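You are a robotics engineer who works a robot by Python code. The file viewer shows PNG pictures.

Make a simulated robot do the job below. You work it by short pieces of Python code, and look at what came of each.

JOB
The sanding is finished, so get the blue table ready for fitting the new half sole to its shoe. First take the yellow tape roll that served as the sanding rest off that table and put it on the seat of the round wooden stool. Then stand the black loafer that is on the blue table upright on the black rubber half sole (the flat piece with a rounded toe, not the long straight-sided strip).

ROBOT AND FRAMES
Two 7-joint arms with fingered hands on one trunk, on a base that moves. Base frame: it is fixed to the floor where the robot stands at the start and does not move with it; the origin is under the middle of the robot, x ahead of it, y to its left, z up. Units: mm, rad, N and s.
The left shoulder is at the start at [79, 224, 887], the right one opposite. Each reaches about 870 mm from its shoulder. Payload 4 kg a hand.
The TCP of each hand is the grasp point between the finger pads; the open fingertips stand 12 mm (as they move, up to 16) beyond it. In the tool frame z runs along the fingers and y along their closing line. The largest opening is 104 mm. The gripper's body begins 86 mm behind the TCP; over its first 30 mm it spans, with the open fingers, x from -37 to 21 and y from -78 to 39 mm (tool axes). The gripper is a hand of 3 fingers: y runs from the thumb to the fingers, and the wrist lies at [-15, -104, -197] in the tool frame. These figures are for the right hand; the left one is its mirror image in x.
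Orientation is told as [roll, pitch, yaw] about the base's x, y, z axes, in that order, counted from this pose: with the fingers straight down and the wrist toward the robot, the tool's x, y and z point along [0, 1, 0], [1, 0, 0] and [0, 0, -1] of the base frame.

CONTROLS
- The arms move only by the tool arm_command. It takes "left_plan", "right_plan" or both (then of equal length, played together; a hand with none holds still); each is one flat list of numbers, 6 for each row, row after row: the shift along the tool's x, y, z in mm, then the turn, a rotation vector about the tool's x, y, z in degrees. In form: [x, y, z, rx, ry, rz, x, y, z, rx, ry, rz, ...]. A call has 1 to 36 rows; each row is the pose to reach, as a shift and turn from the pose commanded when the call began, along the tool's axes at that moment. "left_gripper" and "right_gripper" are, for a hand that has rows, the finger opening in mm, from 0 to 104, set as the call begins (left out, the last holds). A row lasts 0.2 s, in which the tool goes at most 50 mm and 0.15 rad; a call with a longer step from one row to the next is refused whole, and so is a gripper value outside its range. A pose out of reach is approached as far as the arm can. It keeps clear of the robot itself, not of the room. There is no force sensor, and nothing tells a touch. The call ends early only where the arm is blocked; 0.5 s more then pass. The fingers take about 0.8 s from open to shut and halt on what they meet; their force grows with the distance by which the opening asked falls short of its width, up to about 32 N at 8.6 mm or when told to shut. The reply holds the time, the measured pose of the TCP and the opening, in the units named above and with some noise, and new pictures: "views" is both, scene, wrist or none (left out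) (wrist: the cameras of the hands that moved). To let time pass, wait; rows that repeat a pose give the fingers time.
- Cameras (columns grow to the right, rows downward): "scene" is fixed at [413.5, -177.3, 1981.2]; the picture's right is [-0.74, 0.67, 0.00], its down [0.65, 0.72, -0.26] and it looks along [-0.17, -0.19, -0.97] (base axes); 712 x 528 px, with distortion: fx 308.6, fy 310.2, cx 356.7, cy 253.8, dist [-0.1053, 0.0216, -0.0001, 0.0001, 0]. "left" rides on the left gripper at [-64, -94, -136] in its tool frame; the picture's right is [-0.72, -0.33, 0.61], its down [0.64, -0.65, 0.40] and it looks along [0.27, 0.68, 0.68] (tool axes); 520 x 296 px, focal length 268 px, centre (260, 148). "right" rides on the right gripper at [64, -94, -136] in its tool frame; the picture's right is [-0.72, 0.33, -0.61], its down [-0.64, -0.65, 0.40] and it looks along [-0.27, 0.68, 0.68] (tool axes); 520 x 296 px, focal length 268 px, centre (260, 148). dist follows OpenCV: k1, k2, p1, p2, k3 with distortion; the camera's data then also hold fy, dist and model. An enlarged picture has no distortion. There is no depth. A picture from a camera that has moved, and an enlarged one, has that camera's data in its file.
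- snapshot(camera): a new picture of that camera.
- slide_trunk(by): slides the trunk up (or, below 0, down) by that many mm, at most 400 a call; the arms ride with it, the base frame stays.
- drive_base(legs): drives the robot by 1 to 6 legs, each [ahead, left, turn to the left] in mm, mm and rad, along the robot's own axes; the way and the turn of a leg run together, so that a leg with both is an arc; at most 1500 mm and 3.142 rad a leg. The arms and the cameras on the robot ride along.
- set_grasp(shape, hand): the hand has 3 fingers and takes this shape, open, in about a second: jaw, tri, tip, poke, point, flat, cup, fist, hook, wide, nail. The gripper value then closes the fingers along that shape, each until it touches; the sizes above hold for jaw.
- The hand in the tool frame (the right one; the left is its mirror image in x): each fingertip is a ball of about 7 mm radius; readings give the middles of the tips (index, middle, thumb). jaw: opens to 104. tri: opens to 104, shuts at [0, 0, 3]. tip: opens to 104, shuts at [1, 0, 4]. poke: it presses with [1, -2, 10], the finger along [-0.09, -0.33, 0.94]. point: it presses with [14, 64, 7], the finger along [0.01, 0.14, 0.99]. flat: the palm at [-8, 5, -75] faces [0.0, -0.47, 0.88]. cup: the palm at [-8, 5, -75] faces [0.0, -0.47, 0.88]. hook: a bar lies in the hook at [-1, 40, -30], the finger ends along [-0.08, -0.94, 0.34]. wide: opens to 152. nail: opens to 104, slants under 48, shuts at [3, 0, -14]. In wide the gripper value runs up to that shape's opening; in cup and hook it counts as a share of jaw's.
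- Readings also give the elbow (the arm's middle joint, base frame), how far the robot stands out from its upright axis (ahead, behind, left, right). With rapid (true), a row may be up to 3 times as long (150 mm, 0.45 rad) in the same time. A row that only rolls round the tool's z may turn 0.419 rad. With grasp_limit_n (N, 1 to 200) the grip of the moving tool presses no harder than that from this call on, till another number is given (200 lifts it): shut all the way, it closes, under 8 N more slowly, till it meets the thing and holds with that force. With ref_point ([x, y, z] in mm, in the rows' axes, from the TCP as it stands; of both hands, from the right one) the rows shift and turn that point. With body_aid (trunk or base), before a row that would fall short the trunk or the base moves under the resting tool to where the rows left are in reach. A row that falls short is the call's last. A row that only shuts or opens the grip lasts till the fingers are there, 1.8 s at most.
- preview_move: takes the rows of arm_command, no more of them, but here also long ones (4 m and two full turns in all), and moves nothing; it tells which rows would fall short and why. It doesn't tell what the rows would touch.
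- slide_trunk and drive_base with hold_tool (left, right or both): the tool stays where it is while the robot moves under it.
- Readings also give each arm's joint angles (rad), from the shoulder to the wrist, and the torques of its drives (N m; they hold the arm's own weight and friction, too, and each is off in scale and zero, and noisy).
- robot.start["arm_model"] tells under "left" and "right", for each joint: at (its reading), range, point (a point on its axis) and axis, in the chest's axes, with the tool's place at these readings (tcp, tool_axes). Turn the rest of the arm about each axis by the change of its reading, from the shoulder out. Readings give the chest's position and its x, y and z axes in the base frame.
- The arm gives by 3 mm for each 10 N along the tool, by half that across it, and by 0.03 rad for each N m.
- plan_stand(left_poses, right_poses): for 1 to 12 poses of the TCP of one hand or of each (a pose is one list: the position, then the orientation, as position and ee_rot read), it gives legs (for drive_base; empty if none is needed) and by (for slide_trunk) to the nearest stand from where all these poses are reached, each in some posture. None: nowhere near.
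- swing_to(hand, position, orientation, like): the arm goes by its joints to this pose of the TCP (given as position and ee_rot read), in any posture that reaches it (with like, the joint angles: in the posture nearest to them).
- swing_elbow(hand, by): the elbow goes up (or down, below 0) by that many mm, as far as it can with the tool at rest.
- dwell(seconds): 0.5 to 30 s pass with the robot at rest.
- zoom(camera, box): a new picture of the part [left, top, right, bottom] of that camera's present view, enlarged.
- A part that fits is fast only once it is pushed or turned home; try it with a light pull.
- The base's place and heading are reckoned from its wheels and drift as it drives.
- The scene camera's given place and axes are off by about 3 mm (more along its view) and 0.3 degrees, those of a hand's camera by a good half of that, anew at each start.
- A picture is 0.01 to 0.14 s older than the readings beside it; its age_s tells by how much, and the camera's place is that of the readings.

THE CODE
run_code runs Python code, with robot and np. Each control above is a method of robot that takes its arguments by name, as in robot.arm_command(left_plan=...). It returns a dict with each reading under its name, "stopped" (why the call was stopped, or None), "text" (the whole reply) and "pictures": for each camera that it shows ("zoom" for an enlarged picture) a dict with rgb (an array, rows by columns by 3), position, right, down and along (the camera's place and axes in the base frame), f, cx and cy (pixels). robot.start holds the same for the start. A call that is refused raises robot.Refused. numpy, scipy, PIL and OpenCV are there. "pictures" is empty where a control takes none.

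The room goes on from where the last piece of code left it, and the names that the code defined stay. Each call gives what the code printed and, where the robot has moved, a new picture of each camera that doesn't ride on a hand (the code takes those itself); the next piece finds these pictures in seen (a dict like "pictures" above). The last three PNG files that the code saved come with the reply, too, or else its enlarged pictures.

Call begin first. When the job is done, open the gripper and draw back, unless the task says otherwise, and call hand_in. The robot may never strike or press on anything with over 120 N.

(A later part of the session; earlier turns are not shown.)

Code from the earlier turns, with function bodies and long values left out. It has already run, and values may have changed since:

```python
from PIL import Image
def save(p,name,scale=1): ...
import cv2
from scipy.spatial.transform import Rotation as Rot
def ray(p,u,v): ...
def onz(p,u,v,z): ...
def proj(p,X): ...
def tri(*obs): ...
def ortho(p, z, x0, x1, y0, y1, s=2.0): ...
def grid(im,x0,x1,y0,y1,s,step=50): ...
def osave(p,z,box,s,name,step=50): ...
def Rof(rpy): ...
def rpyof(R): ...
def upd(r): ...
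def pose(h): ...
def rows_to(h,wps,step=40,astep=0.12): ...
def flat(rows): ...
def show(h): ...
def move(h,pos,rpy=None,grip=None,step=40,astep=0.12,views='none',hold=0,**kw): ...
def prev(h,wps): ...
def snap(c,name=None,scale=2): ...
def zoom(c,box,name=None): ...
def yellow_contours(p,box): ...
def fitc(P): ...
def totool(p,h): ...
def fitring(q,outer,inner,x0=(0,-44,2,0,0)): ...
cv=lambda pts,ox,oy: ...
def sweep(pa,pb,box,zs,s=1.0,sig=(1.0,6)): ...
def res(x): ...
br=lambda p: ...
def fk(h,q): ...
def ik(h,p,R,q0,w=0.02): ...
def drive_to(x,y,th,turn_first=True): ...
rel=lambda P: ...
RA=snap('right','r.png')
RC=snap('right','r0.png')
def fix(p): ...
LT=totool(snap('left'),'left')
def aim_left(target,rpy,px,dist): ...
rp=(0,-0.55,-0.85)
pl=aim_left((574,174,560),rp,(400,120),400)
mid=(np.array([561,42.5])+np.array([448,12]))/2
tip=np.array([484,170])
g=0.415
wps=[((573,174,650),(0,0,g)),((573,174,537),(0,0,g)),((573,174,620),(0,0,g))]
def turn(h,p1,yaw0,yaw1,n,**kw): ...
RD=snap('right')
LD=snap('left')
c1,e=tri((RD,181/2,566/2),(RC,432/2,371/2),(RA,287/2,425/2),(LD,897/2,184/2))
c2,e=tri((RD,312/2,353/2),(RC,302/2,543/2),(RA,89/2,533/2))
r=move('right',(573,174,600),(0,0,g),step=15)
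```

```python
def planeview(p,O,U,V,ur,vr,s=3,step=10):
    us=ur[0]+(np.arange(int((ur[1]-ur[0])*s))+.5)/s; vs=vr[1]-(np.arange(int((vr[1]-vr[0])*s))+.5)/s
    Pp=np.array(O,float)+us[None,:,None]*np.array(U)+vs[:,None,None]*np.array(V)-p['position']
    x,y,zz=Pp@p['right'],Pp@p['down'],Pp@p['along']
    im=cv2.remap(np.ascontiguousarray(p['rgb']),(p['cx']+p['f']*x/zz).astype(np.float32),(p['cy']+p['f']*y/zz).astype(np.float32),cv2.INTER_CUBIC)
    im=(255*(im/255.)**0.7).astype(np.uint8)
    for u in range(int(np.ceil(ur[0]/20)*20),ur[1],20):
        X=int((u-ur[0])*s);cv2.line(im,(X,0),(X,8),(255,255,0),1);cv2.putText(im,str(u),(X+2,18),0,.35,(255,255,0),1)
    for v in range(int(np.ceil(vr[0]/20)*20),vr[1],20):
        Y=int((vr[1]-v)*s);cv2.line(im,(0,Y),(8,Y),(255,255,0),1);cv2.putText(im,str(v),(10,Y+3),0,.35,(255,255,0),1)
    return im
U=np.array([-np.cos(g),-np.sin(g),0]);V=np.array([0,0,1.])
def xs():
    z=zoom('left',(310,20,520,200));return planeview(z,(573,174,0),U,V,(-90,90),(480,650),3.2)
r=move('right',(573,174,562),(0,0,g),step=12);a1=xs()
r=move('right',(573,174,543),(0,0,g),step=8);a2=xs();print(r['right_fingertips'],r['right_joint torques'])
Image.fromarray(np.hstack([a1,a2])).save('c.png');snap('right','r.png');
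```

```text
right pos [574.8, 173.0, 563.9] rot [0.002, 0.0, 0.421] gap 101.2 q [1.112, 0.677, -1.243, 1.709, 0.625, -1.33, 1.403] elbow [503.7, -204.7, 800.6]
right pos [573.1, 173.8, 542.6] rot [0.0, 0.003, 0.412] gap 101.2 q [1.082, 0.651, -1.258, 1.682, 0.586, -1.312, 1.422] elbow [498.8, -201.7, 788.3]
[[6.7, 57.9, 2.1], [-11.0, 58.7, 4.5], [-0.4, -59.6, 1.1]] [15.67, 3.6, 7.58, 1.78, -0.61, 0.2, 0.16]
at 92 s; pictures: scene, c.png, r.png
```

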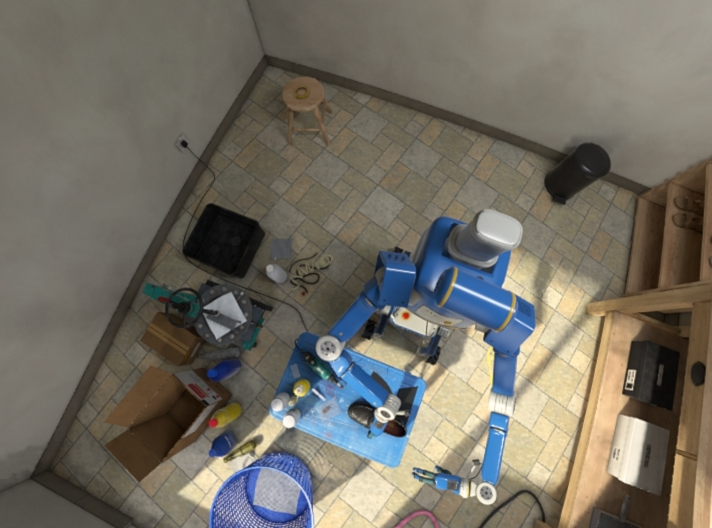

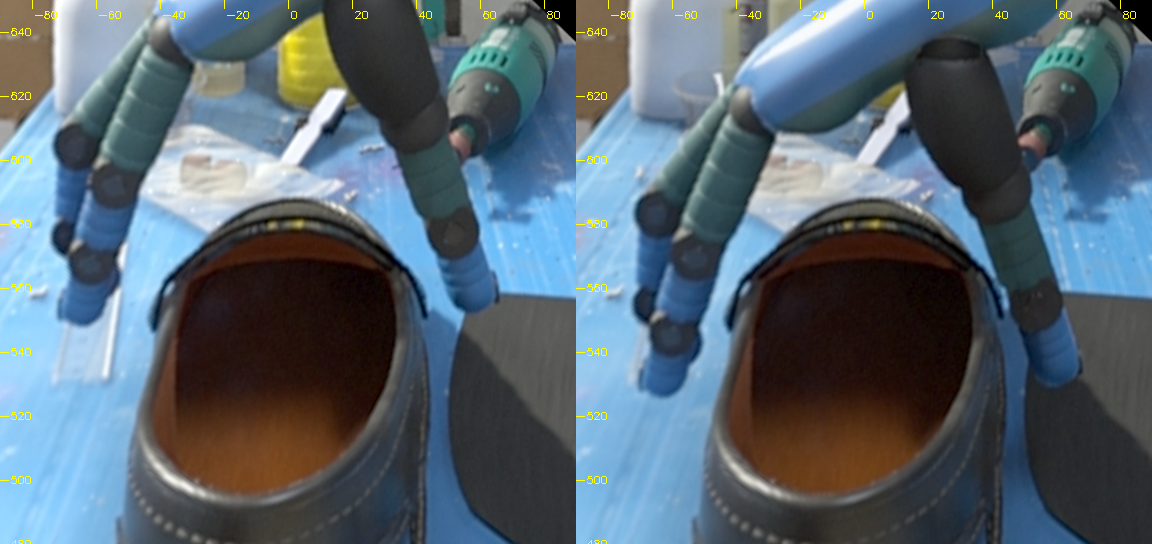

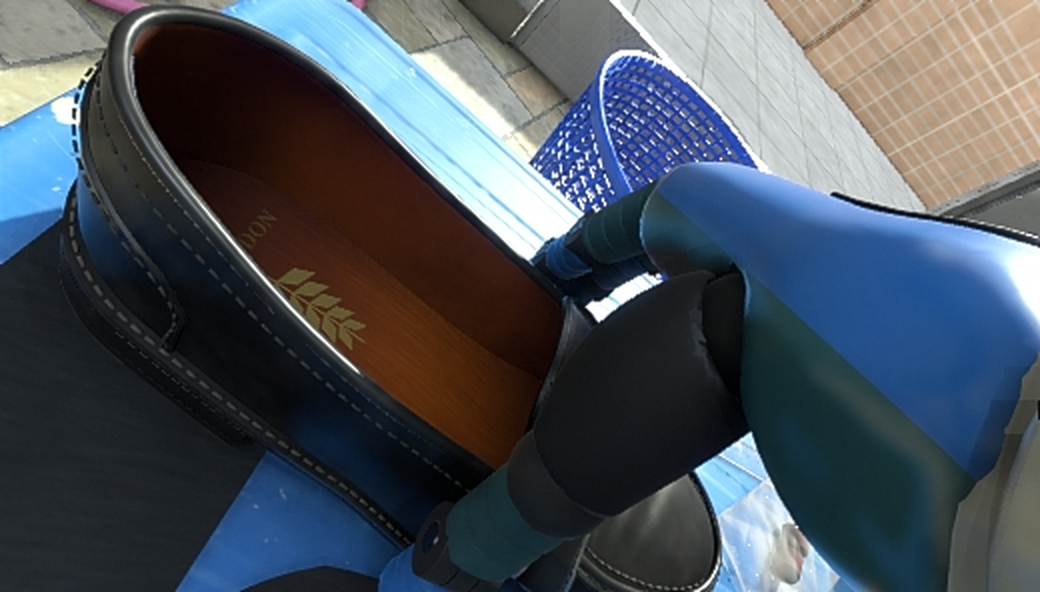

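```python
r=upd(robot.arm_command(right_plan=[0,0,1.5,0,0,0]*3,right_gripper=86,grasp_limit_n=10));show('right');print(r['right_fingertips']);a1=xs()
r=upd(robot.arm_command(right_plan=[0]*6*3,right_gripper=0,grasp_limit_n=28));show('right');print(r['right_fingertips'],r['right_joint torques']);a2=xs()
Image.fromarray(np.hstack([a1,a2])).save('c.png');RG=snap('right','r.png');LG=snap('left');PG=pose('right')
```

```text
right pos [570.8, 174.5, 540.1] rot [0.0, 0.002, 0.412] gap 86.5 q [1.08, 0.651, -1.26, 1.681, 0.583, -1.311, 1.424] elbow [497.0, -199.9, 785.4]
[[6.1, 48.8, 5.0], [-11.3, 50.6, 4.8], [0.0, -49.0, 2.4]]
right pos [570.3, 174.7, 540.0] rot [0.0, 0.003, 0.414] gap 75.5 q [1.08, 0.651, -1.26, 1.681, 0.583, -1.311, 1.422] elbow [494.5, -204.1, 786.3]
[[6.3, 41.4, 3.9], [-10.9, 46.9, 3.9], [0.2, -44.8, 2.6]] [16.19, 4.9, 8.04, 1.54, -0.69, 0.08, 0.13]
at 94 s; pictures: scene, c.png, r.png
```

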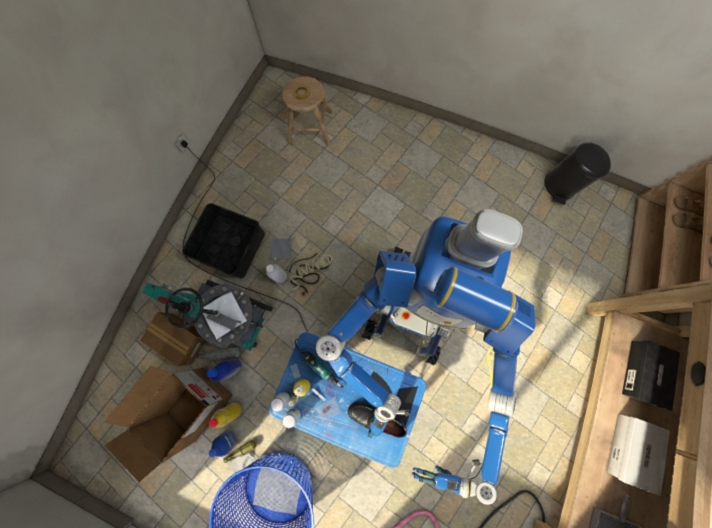

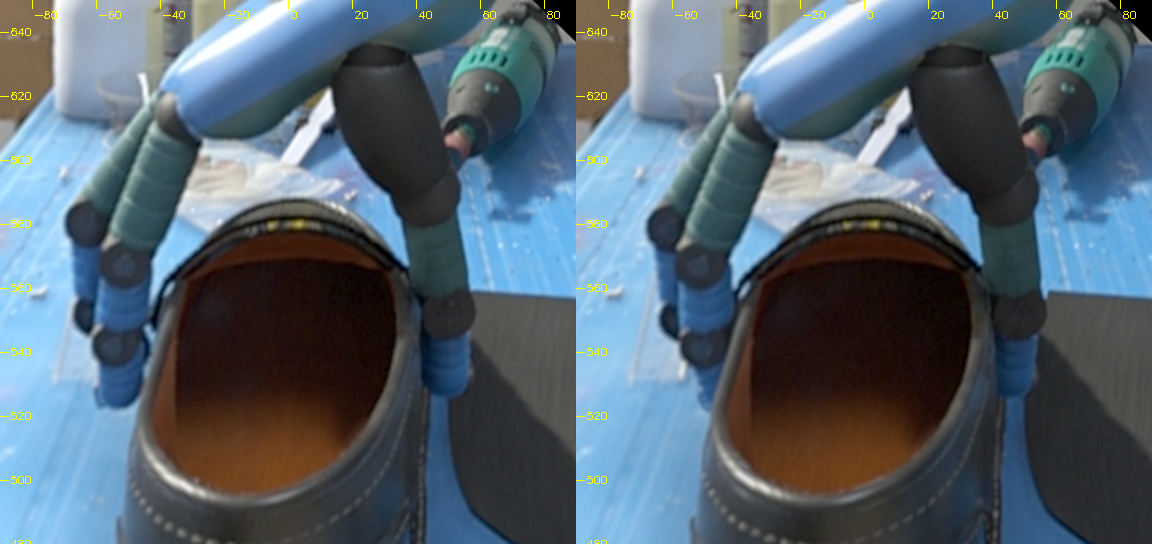

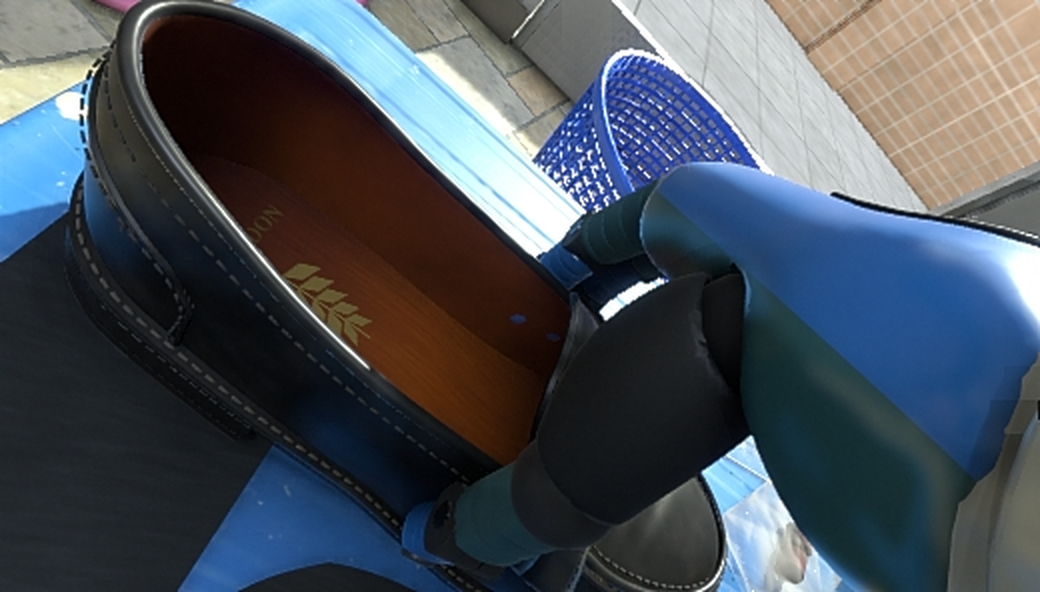

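```python
p=PG[0]
r=move('right',p+[0,0,20],(0,0,g),step=5);print(r['right_fingertips'],r['right_joint torques'])
RH=snap('right','r.png');LH=snap('left','l.png')
```

```text
right pos [572.1, 175.2, 560.0] rot [0.0, 0.003, 0.412] gap 73.9 q [1.101, 0.663, -1.236, 1.705, 0.611, -1.342, 1.41] elbow [497.7, -203.0, 796.0]
[[6.3, 41.4, 3.9], [-10.9, 46.9, 3.9], [0.2, -44.8, 2.6]] [17.77, 4.86, 9.49, 2.36, -0.8, 0.3, 0.13]
at 95 s; pictures: scene, r.png, l.png
```

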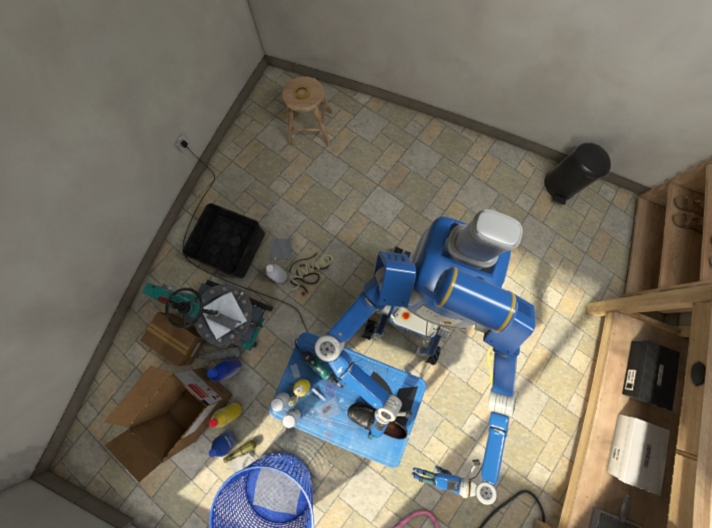

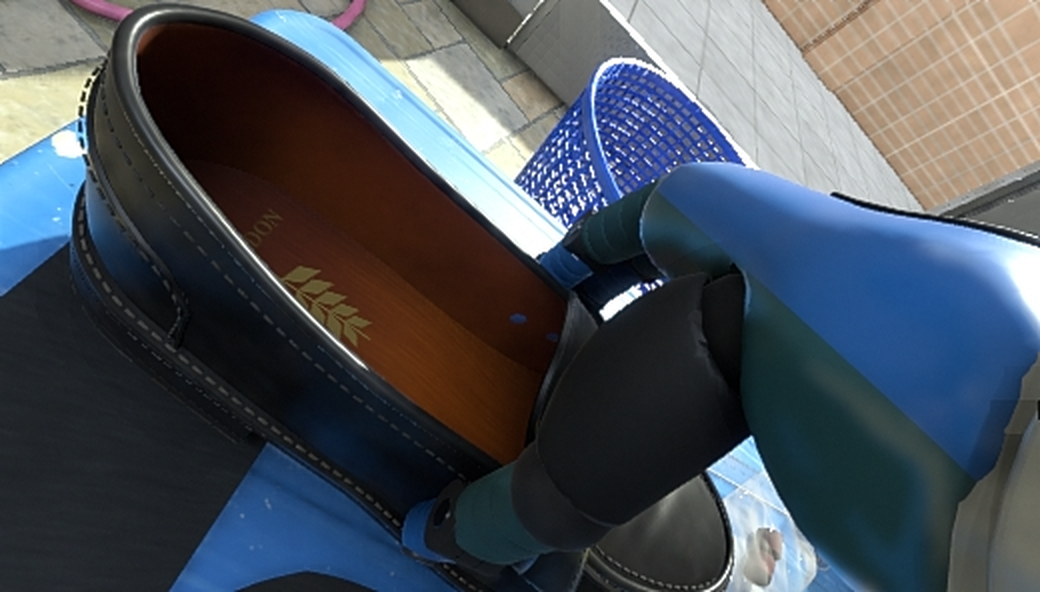

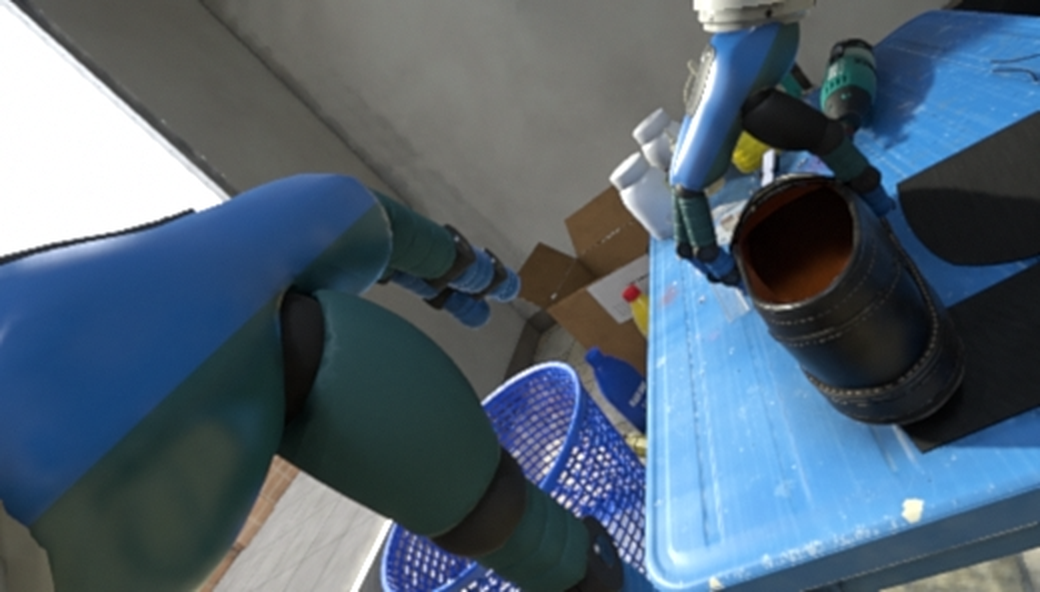

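```python
r=move('right',(571,175,625),(0,0,g),step=12)
r=turn('right',(536,120,660),g,g+1.5,24)
r=move('right',(536,120,745),(0,0,g+1.5),step=15)
print(r['right_fingertips'])
RI=snap('right','r.png');LI=snap('left','l.png');PI=pose('right')
```

```text
right pos [572.0, 175.4, 624.9] rot [0.0, 0.002, 0.412] gap 73.9 q [1.189, 0.714, -1.169, 1.78, 0.726, -1.438, 1.382] elbow [506.4, -205.2, 826.9]
right pos [534.2, 117.3, 659.5] rot [-0.002, -0.003, 1.914] gap 73.7 q [1.141, 0.993, -1.068, 1.733, 1.785, -1.019, -0.578] elbow [508.3, -292.5, 857.4]
right pos [536.1, 122.2, 745.3] rot [-0.004, 0.006, 1.921] gap 73.6 q [1.264, 1.012, -0.995, 1.723, 1.868, -1.154, -0.524] elbow [510.7, -281.1, 895.9]
[[6.3, 41.4, 3.9], [-10.9, 46.9, 3.9], [-1.6, -45.2, 3.4]]
at 104 s; pictures: scene, r.png, l.png
```

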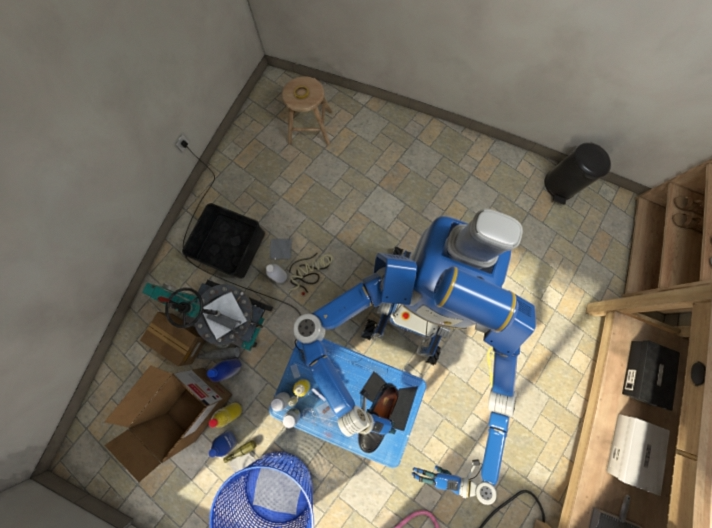

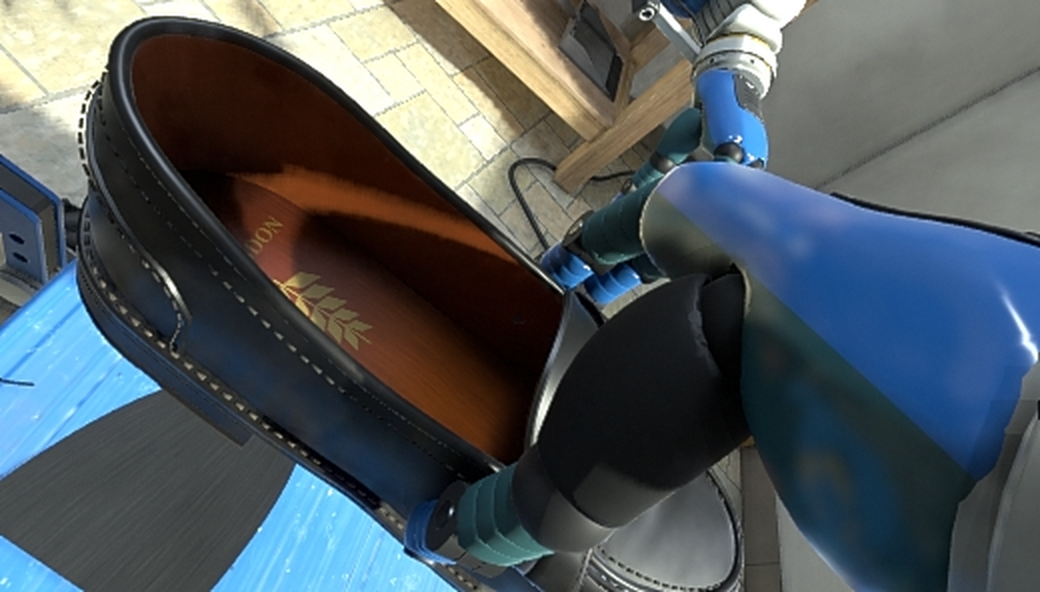

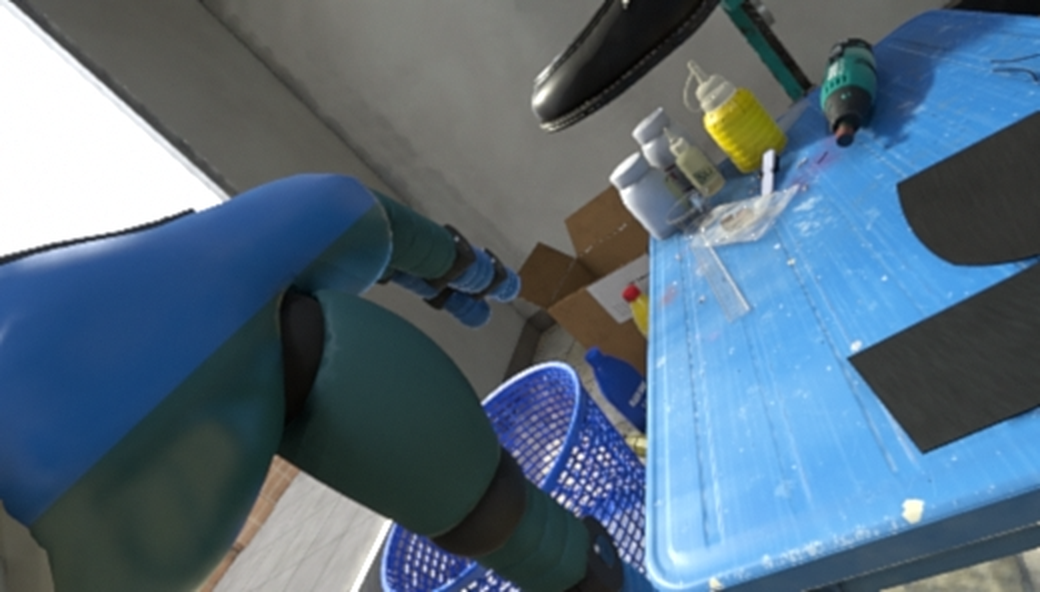

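```python
rp2=(0,-1.0,-0.85)
pl2=aim_left((536,120,720),rp2,(390,100),450);print(pl2,pl2+Rof(rp2)@LT['position'])
print(prev('left',[(pl2,rp2)]))
```

```text
[458.09 421.94 703.88] [301.31 503.37 698.79]
every row is in reach
left fingertips at the last pose, as now bent (base frame): [[476.0, 393.0, 754.0], [490.0, 403.0, 754.0], [439.0, 445.0, 655.0]]
at 104 s; pictures: scene
```

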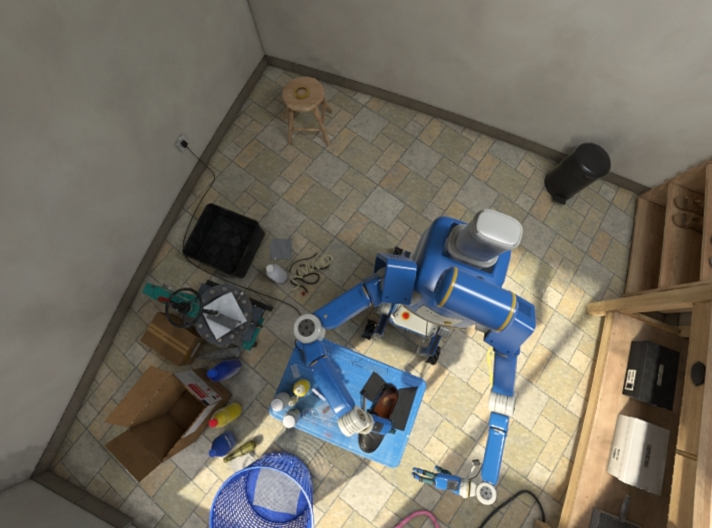

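```python
r=move('left',pl2,rp2,step=25)
LJ=snap('left','l.png');ZJ=zoom('left',(300,20,500,190))
t,R=pose('right')
im=planeview(ZJ,(t[0],t[1],0),R[:,0]*[1,1,0],V,(-160,160),(670,800),3.6)
Image.fromarray(im).save('c.png')
```

```text
left pos [458.5, 421.7, 705.8] rot [0.008, -1.002, -0.854] gap 104.0 q [0.583, 0.525, 0.183, 1.114, 2.021, -1.527, -1.354] elbow [84.8, 386.9, 681.1]
at 106 s; pictures: scene, l.png, c.png
```

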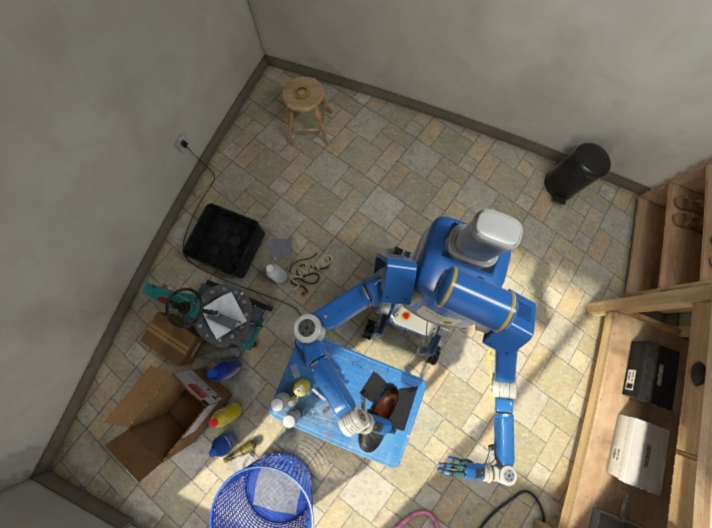

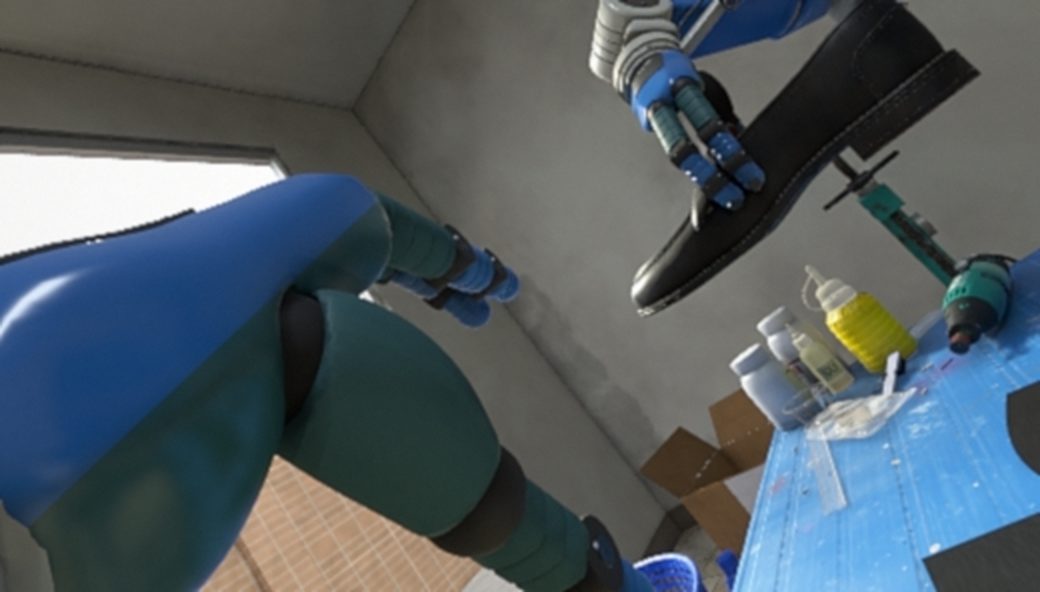

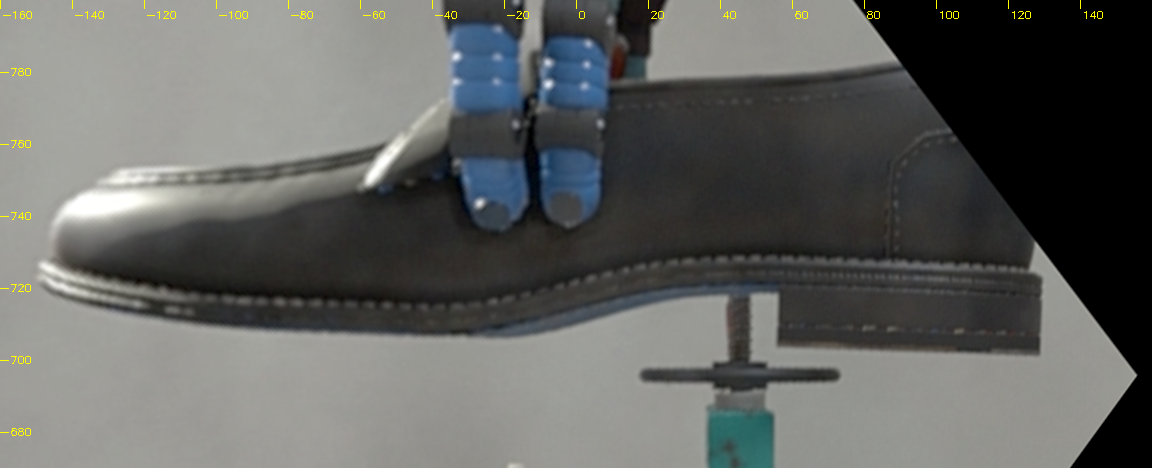

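```python
yf=np.radians(190)
r=move('right',(530,115,650),(0,0,g+1.5),step=15)
r=turn('right',(497.5,95.6,630),g+1.5,yf,24)
Rf=Rof((0,0,yf))@Rot.from_rotvec([0,np.radians(1.8),0]).as_matrix();rf=rpyof(Rf);print(rf)
r=move('right',(497.5,95.6,575),rf,step=10)
print(r['right_fingertips'])
RK=snap('right','r.png')
rp3=(0,-0.8,-0.75)
pl3=aim_left((497,96,520),rp3,(400,130),470);print(pl3,pl3+Rof(rp3)@LT['position'])
print(prev('left',[(pl3,rp3)]))
```

```text
right pos [529.0, 115.4, 650.8] rot [0.0, 0.001, 1.913] gap 72.2 q [1.126, 1.004, -1.084, 1.758, 1.773, -0.995, -0.571] elbow [505.3, -295.2, 856.5]
right pos [499.2, 95.3, 629.4] rot [-0.004, -0.006, -2.975] gap 73.1 q [1.229, 0.663, -1.122, 1.353, 1.99, -1.777, -1.866] elbow [508.1, -181.2, 836.6]
[ 0.03  0.   -2.97]
right pos [496.6, 94.9, 575.0] rot [0.035, 0.002, -2.964] gap 73.4 q [1.182, 0.604, -1.185, 1.285, 1.913, -1.735, -1.918] elbow [500.2, -171.4, 815.4]
[[6.3, 41.4, 3.9], [-10.8, 46.1, 4.1], [-1.0, -45.0, 3.1]]
[370.75 384.74 607.34] [208.28 448.56 635.07]
every row is in reach
left fingertips at the last pose, as now bent (base frame): [[396.0, 351.0, 648.0], [409.0, 363.0, 648.0], [340.0, 412.0, 564.0]]
at 115 s; pictures: scene, r.png
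```

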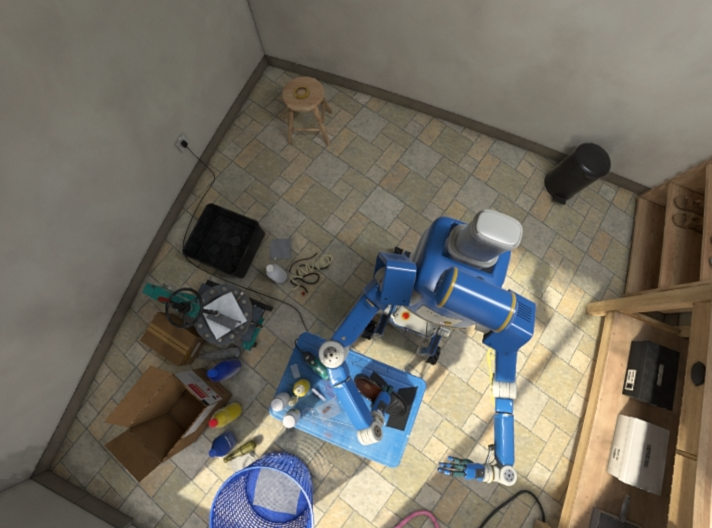

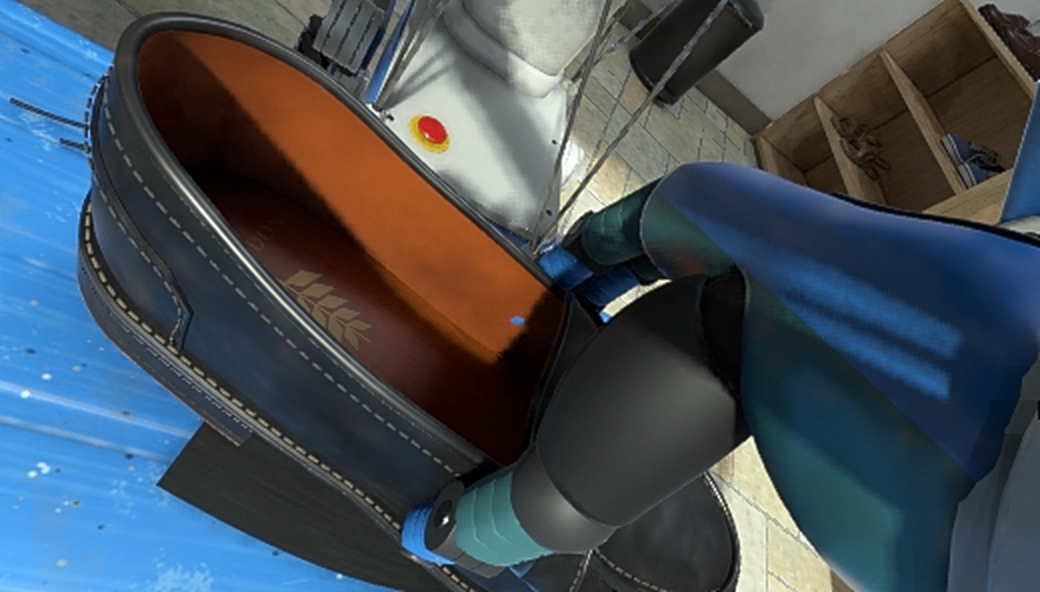

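```python
r=move('left',pl3,rp3,step=25)
r=move('right',(497.5,95.6,548),rf,step=7);print(r['right_joint torques'])
RL=snap('right','r.png');LL=snap('left','l.png');ZK=zoom('left',(320,70,500,190))
def side(z):
    t,R=pose('right');return planeview(z,(t[0],t[1],0),R[:,0]*[1,1,0],V,(-200,200),(460,600),3.0)
Image.fromarray(side(ZK)).save('c.png')
```

```text
left pos [368.0, 383.1, 608.6] rot [-0.011, -0.801, -0.743] gap 104.0 q [0.178, 0.525, 0.188, 1.55, 1.89, -1.403, -1.297] elbow [-29.4, 345.3, 622.3]
right pos [497.6, 96.8, 547.8] rot [0.035, 0.002, -2.966] gap 73.4 q [1.152, 0.569, -1.201, 1.23, 1.878, -1.712, -1.96] elbow [497.4, -166.9, 800.8]
[18.75, 4.39, 7.76, 1.78, 0.71, -0.52, 0.2]
at 117 s; pictures: scene, r.png, l.png, c.png
```

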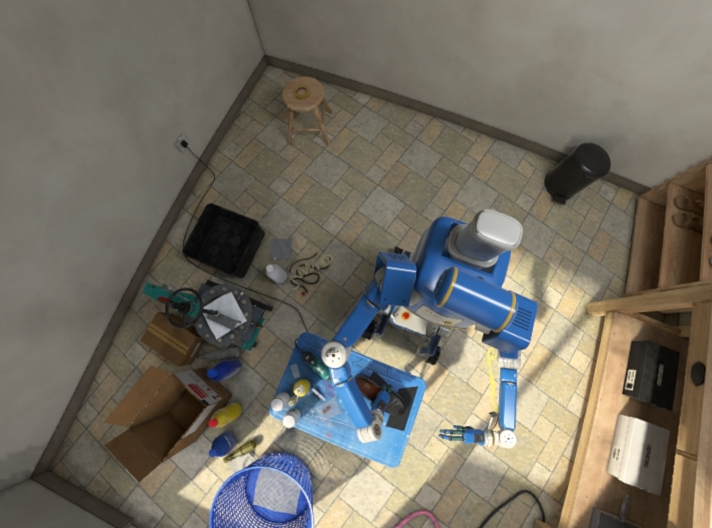

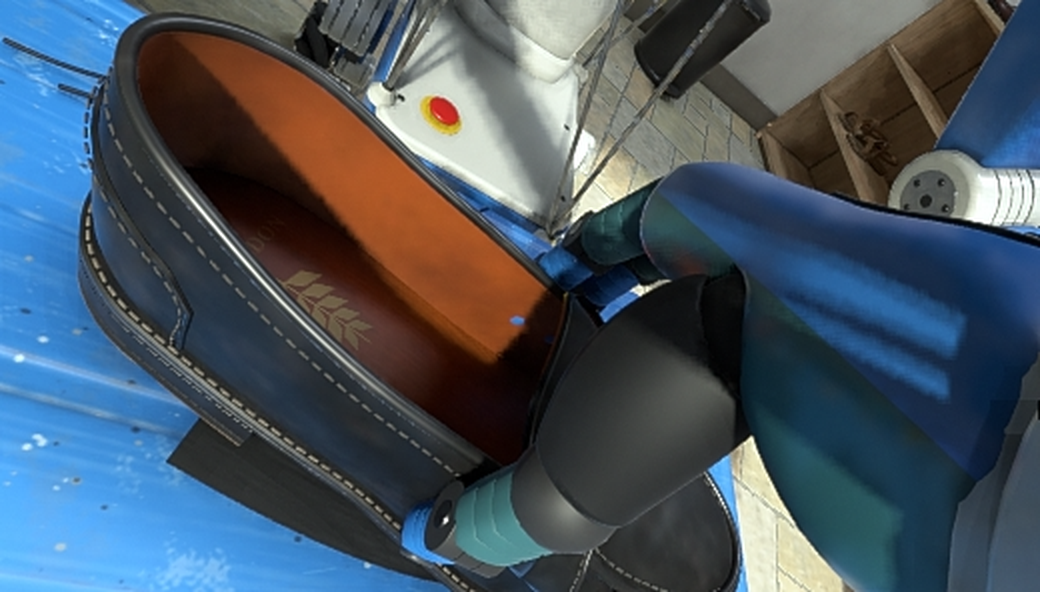

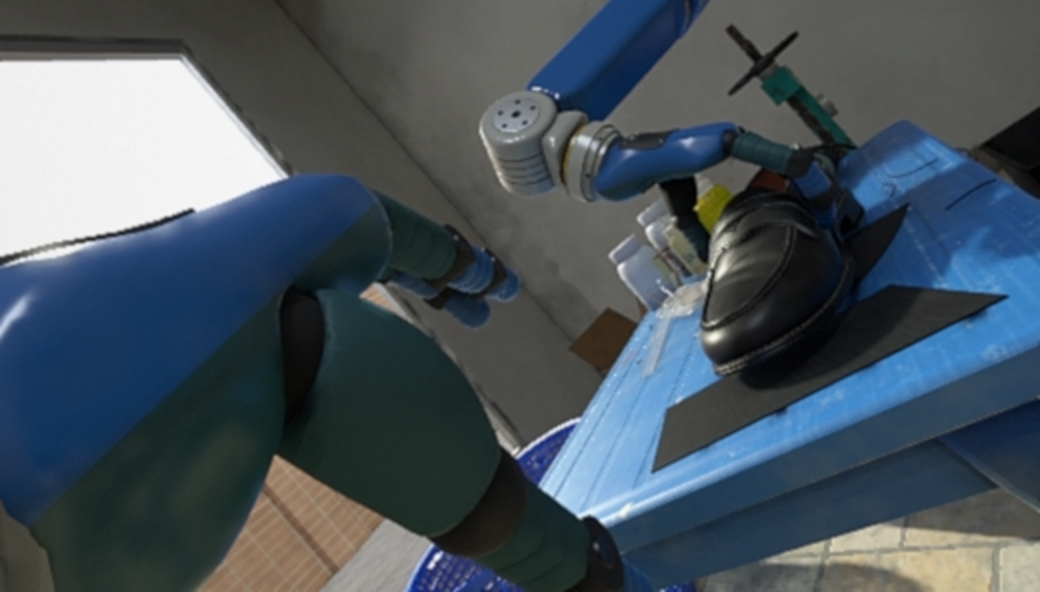

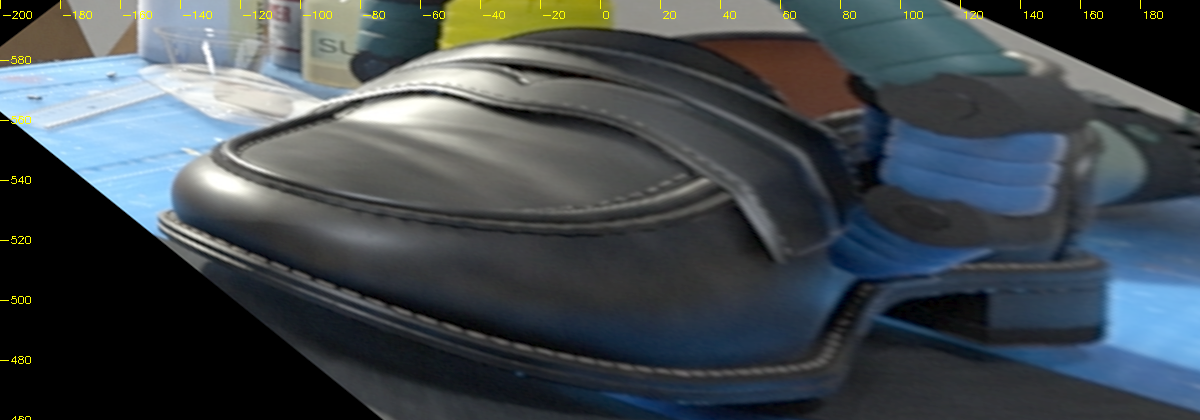

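```python
hb=onz(RL,238/2,446/2,508);e1=onz(RL,166/2,462/2,502);e2=onz(RL,200/2,420/2,502)
ed=(e2-e1)[:2];ed/=np.linalg.norm(ed);n=np.array([ed[1],-ed[0]]);n*=np.sign(n[1])
print(hb,e1,e2,'overlap',(hb-e1)[:2]@n)
ims=[]
for zz in (544,541.5,539.5):
    r=move('right',(497.5,95.6,zz),rf,step=2.5);print(r['right_joint torques'],r['right_fingertips'])
    z=zoom('left',(390,90,470,170));ims.append((255*(z['rgb']/255.)**0.6).astype(np.uint8))
    ims.append(snap('right')['rgb'])
Image.fromarray(np.vstack([np.hstack(ims[i:i+2]) for i in (0,2,4)])).save('c.png')
```

```text
[547.98  50.2  508.  ] [561.94  40.01 502.  ] [548.21  36.75 502.  ] overlap 13.134716775514436
right pos [498.7, 95.6, 544.6] rot [0.029, -0.004, -2.966] gap 73.4 q [1.145, 0.567, -1.199, 1.222, 1.878, -1.71, -1.974] elbow [493.2, -167.8, 798.8]
[18.53, 4.16, 7.56, 1.73, 0.76, -0.54, 0.17] [[6.3, 41.4, 3.9], [-10.8, 46.1, 4.1], [-1.0, -45.0, 3.1]]
right pos [496.0, 95.3, 542.0] rot [0.029, -0.004, -2.966] gap 73.4 q [1.14, 0.567, -1.199, 1.229, 1.874, -1.705, -1.97] elbow [496.7, -170.3, 796.3]
[17.96, 3.81, 7.26, 1.54, 0.78, -0.57, 0.16] [[6.3, 41.4, 3.9], [-10.8, 46.1, 4.1], [-1.0, -45.0, 3.1]]
right pos [498.3, 96.1, 538.9] rot [0.03, 0.006, -2.966] gap 69.7 q [1.138, 0.562, -1.204, 1.222, 1.862, -1.698, -1.972] elbow [494.4, -164.5, 793.8]
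[18.5, 4.38, 7.82, 1.99, 0.76, -0.5, 0.16] [[6.9, 39.5, 3.5], [-10.9, 44.3, 3.6], [-1.0, -45.0, 3.1]]
at 120 s; pictures: scene, c.png
```

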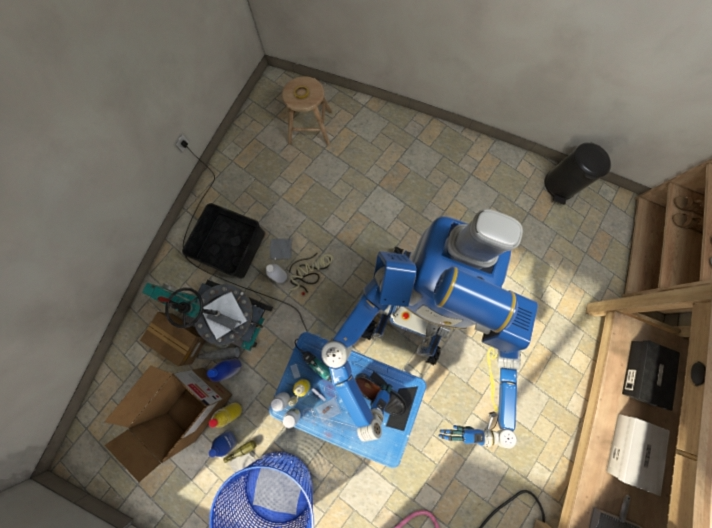

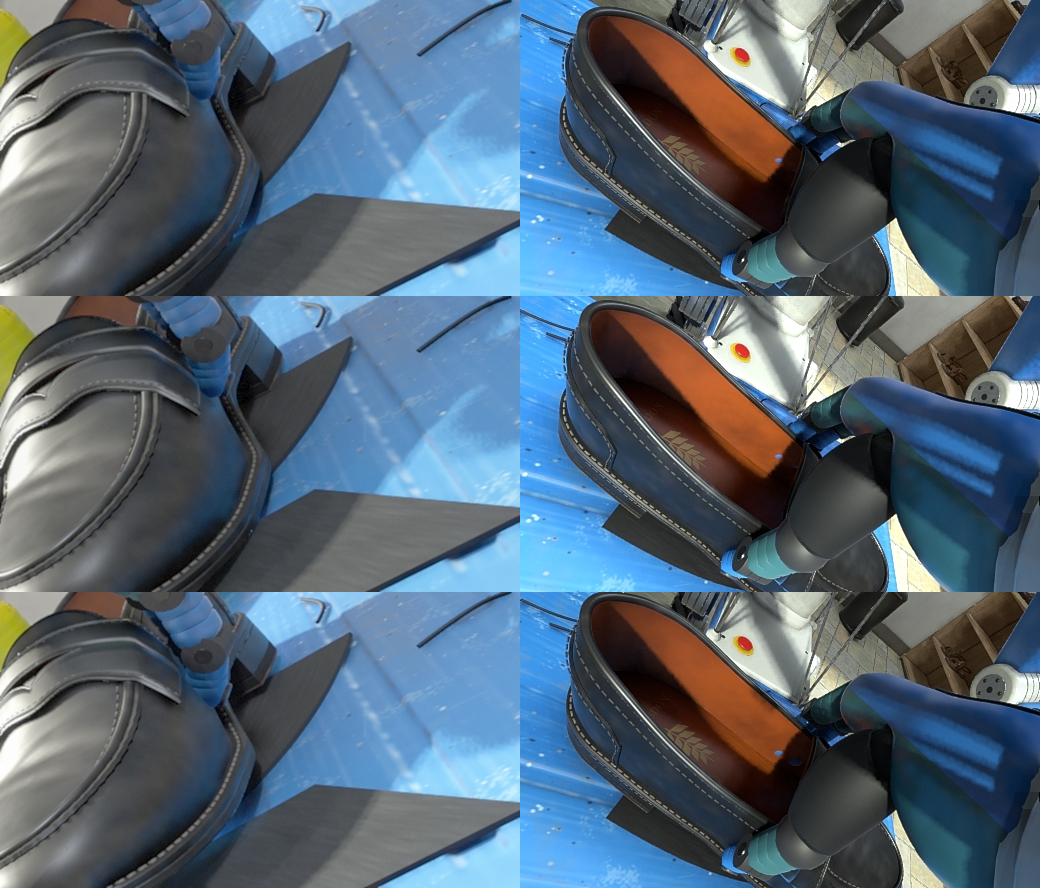

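```python
ims=[]
for k in range(2):
    r=upd(robot.arm_command(right_plan=[0,0,1.2,0,0,0]*2));show('right');print(r['right_joint torques'],r['right_fingertips'])
    z=zoom('left',(390,90,470,170));ims.append((255*(z['rgb']/255.)**0.6).astype(np.uint8))
    RM=snap('right');ims.append(RM['rgb'])
    if r['right_joint torques'][0]<17: break
Image.fromarray(np.vstack([np.hstack(ims[i:i+2]) for i in range(0,len(ims),2)])).save('c.png')
```

```text
right pos [498.7, 95.6, 538.9] rot [0.03, 0.006, -2.966] gap 69.6 q [1.138, 0.564, -1.204, 1.223, 1.862, -1.698, -1.974] elbow [495.9, -168.1, 798.1]
[18.11, 4.98, 7.55, 1.77, 0.68, -0.53, 0.13] [[6.9, 39.5, 3.5], [-10.9, 44.3, 3.6], [-1.0, -45.0, 3.1]]
right pos [498.8, 96.2, 537.0] rot [0.03, 0.008, -2.964] gap 69.6 q [1.136, 0.562, -1.206, 1.222, 1.861, -1.696, -1.976] elbow [493.8, -165.1, 795.7]
[18.05, 4.09, 7.27, 1.37, 0.65, -0.59, 0.15] [[6.9, 39.5, 3.5], [-10.9, 44.3, 3.6], [-1.0, -45.0, 3.1]]
at 121 s; pictures: scene, c.png
```

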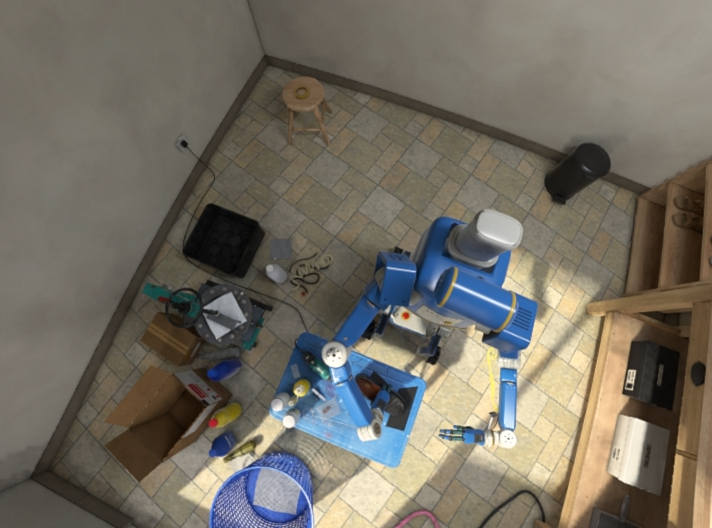

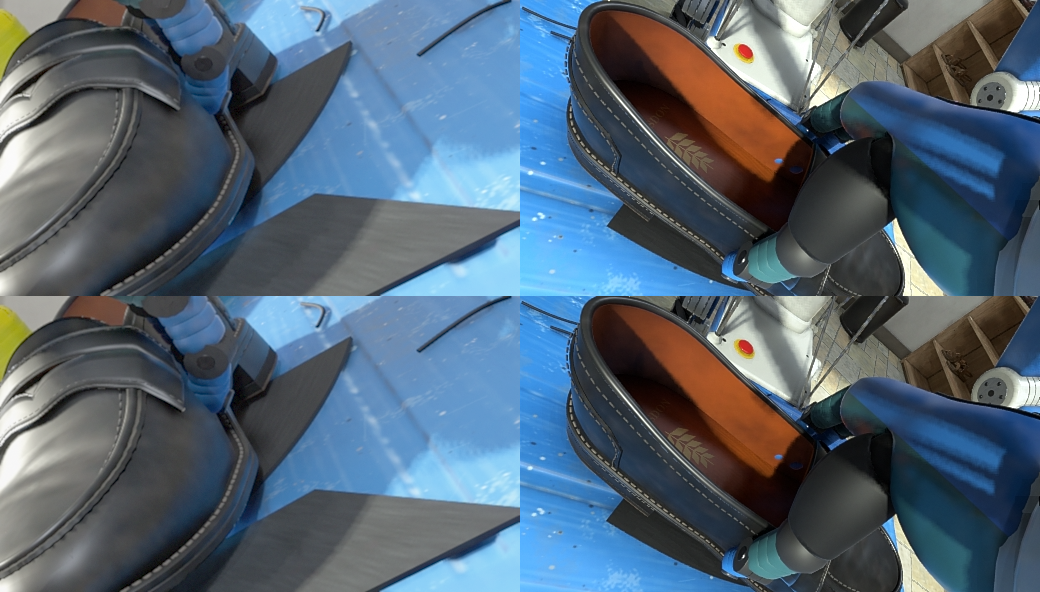

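```python
def shift(a,b,box):
    A=a['rgb'].astype(np.float32).mean(2)[box[1]:box[3],box[0]:box[2]];B=b['rgb'].astype(np.float32).mean(2)[box[1]:box[3],box[0]:box[2]]
    w=cv2.createHanningWindow(A.shape[::-1],cv2.CV_32F);return np.round(cv2.phaseCorrelate(A-A.mean(),B-B.mean(),w)[0],1)
zp=zoom('left',(345,90,465,200))
for k in range(3):
    r=upd(robot.arm_command(right_plan=[0,0,1.2,0,0,0]*2));show('right');print(r['right_joint torques'],r['right_fingertips'])
    z=zoom('left',(345,90,465,200));s_=shift(zp,z,(110,170,270,280));print(s_);zp=z
    if r['right_joint torques'][0]<17: break
save(z,'z1.png');RM=snap('right','r.png')
```

```text
right pos [499.2, 96.7, 536.5] rot [0.03, 0.008, -2.966] gap 69.6 q [1.136, 0.56, -1.206, 1.215, 1.859, -1.698, -1.977] elbow [493.2, -165.0, 796.3]
[17.67, 5.52, 7.42, 1.39, 0.5, -0.66, 0.12] [[6.9, 39.5, 3.5], [-10.9, 44.3, 3.6], [-1.0, -45.0, 3.1]]
[0.8 3.5]
right pos [498.7, 96.3, 534.9] rot [0.034, 0.009, -2.965] gap 69.6 q [1.147, 0.564, -1.229, 1.215, 1.874, -1.682, -1.983] elbow [497.8, -165.9, 799.2]
[17.36, 4.3, 6.59, 1.23, 0.35, -0.43, 0.16] [[6.9, 39.5, 3.5], [-10.9, 44.3, 3.6], [-1.0, -45.0, 3.1]]
[2.8 2.9]
right pos [498.3, 96.7, 534.5] rot [0.033, 0.013, -2.963] gap 69.5 q [1.147, 0.562, -1.229, 1.216, 1.871, -1.681, -1.983] elbow [493.6, -167.2, 796.6]
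[15.37, 4.91, 6.06, 1.05, 0.32, -0.27, 0.03] [[6.9, 39.5, 3.5], [-10.9, 44.3, 3.6], [-1.0, -45.0, 3.1]]
[1.5 1.9]
at 123 s; pictures: scene, z1.png, r.png
```

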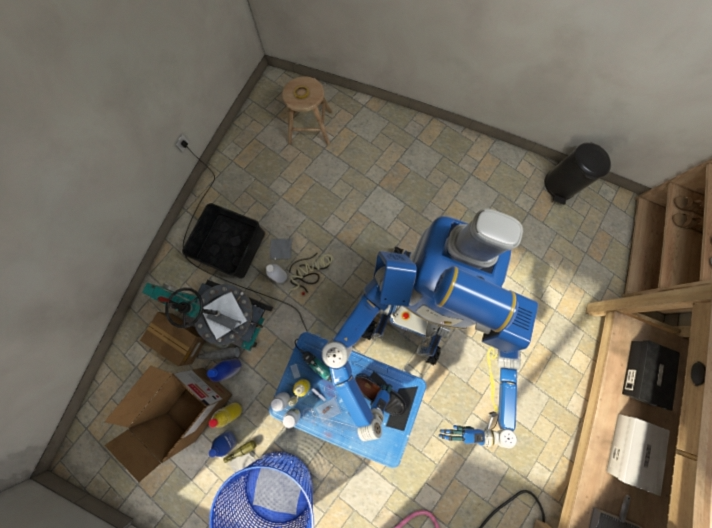

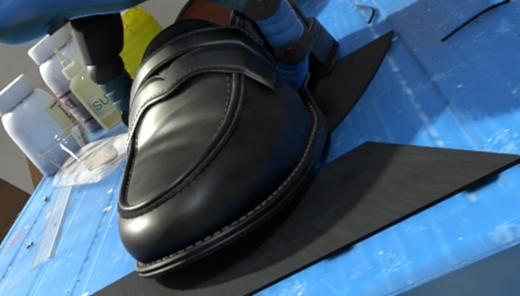

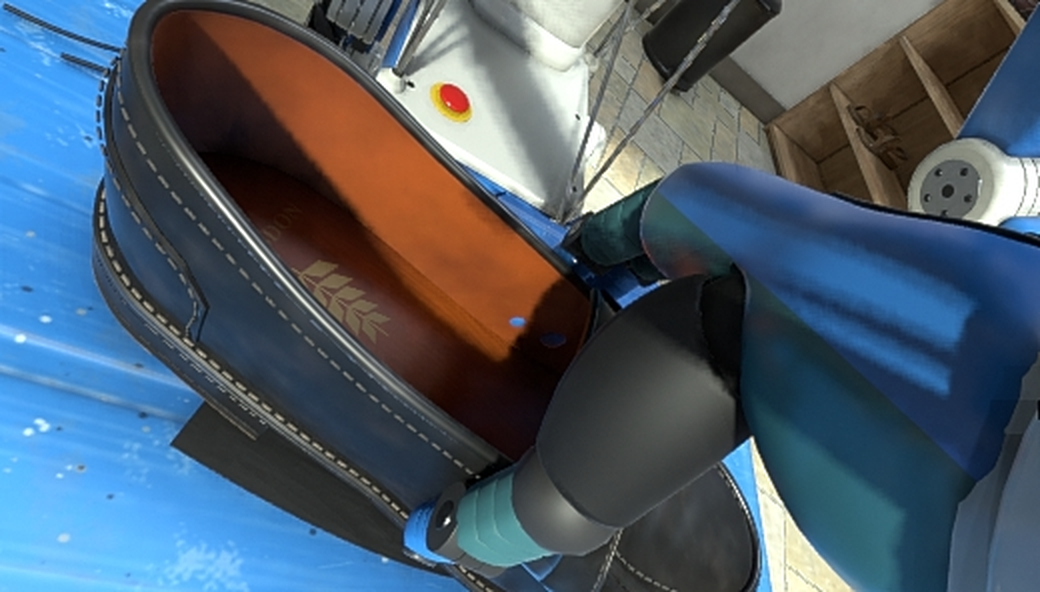

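```python
r=upd(robot.arm_command(right_plan=[0]*6*3,right_gripper=80));show('right')
r=upd(robot.arm_command(right_plan=[0]*6*3,right_gripper=104));show('right');print(r['right_fingertips'])
z=zoom('left',(345,90,465,200),'z1.png');RN=snap('right','r0.png')
```

```text
right pos [499.0, 94.9, 532.0] rot [0.032, 0.007, -2.965] gap 80.6 q [1.143, 0.56, -1.229, 1.208, 1.871, -1.682, -1.99] elbow [493.9, -167.4, 796.5]
right pos [499.0, 95.0, 532.1] rot [0.032, 0.007, -2.965] gap 102.9 q [1.143, 0.56, -1.229, 1.208, 1.871, -1.682, -1.99] elbow [493.9, -167.4, 796.5]
[[6.3, 56.8, 2.6], [-10.8, 59.5, 3.9], [-0.1, -59.2, 1.7]]
at 125 s; pictures: scene, z1.png, r0.png
```

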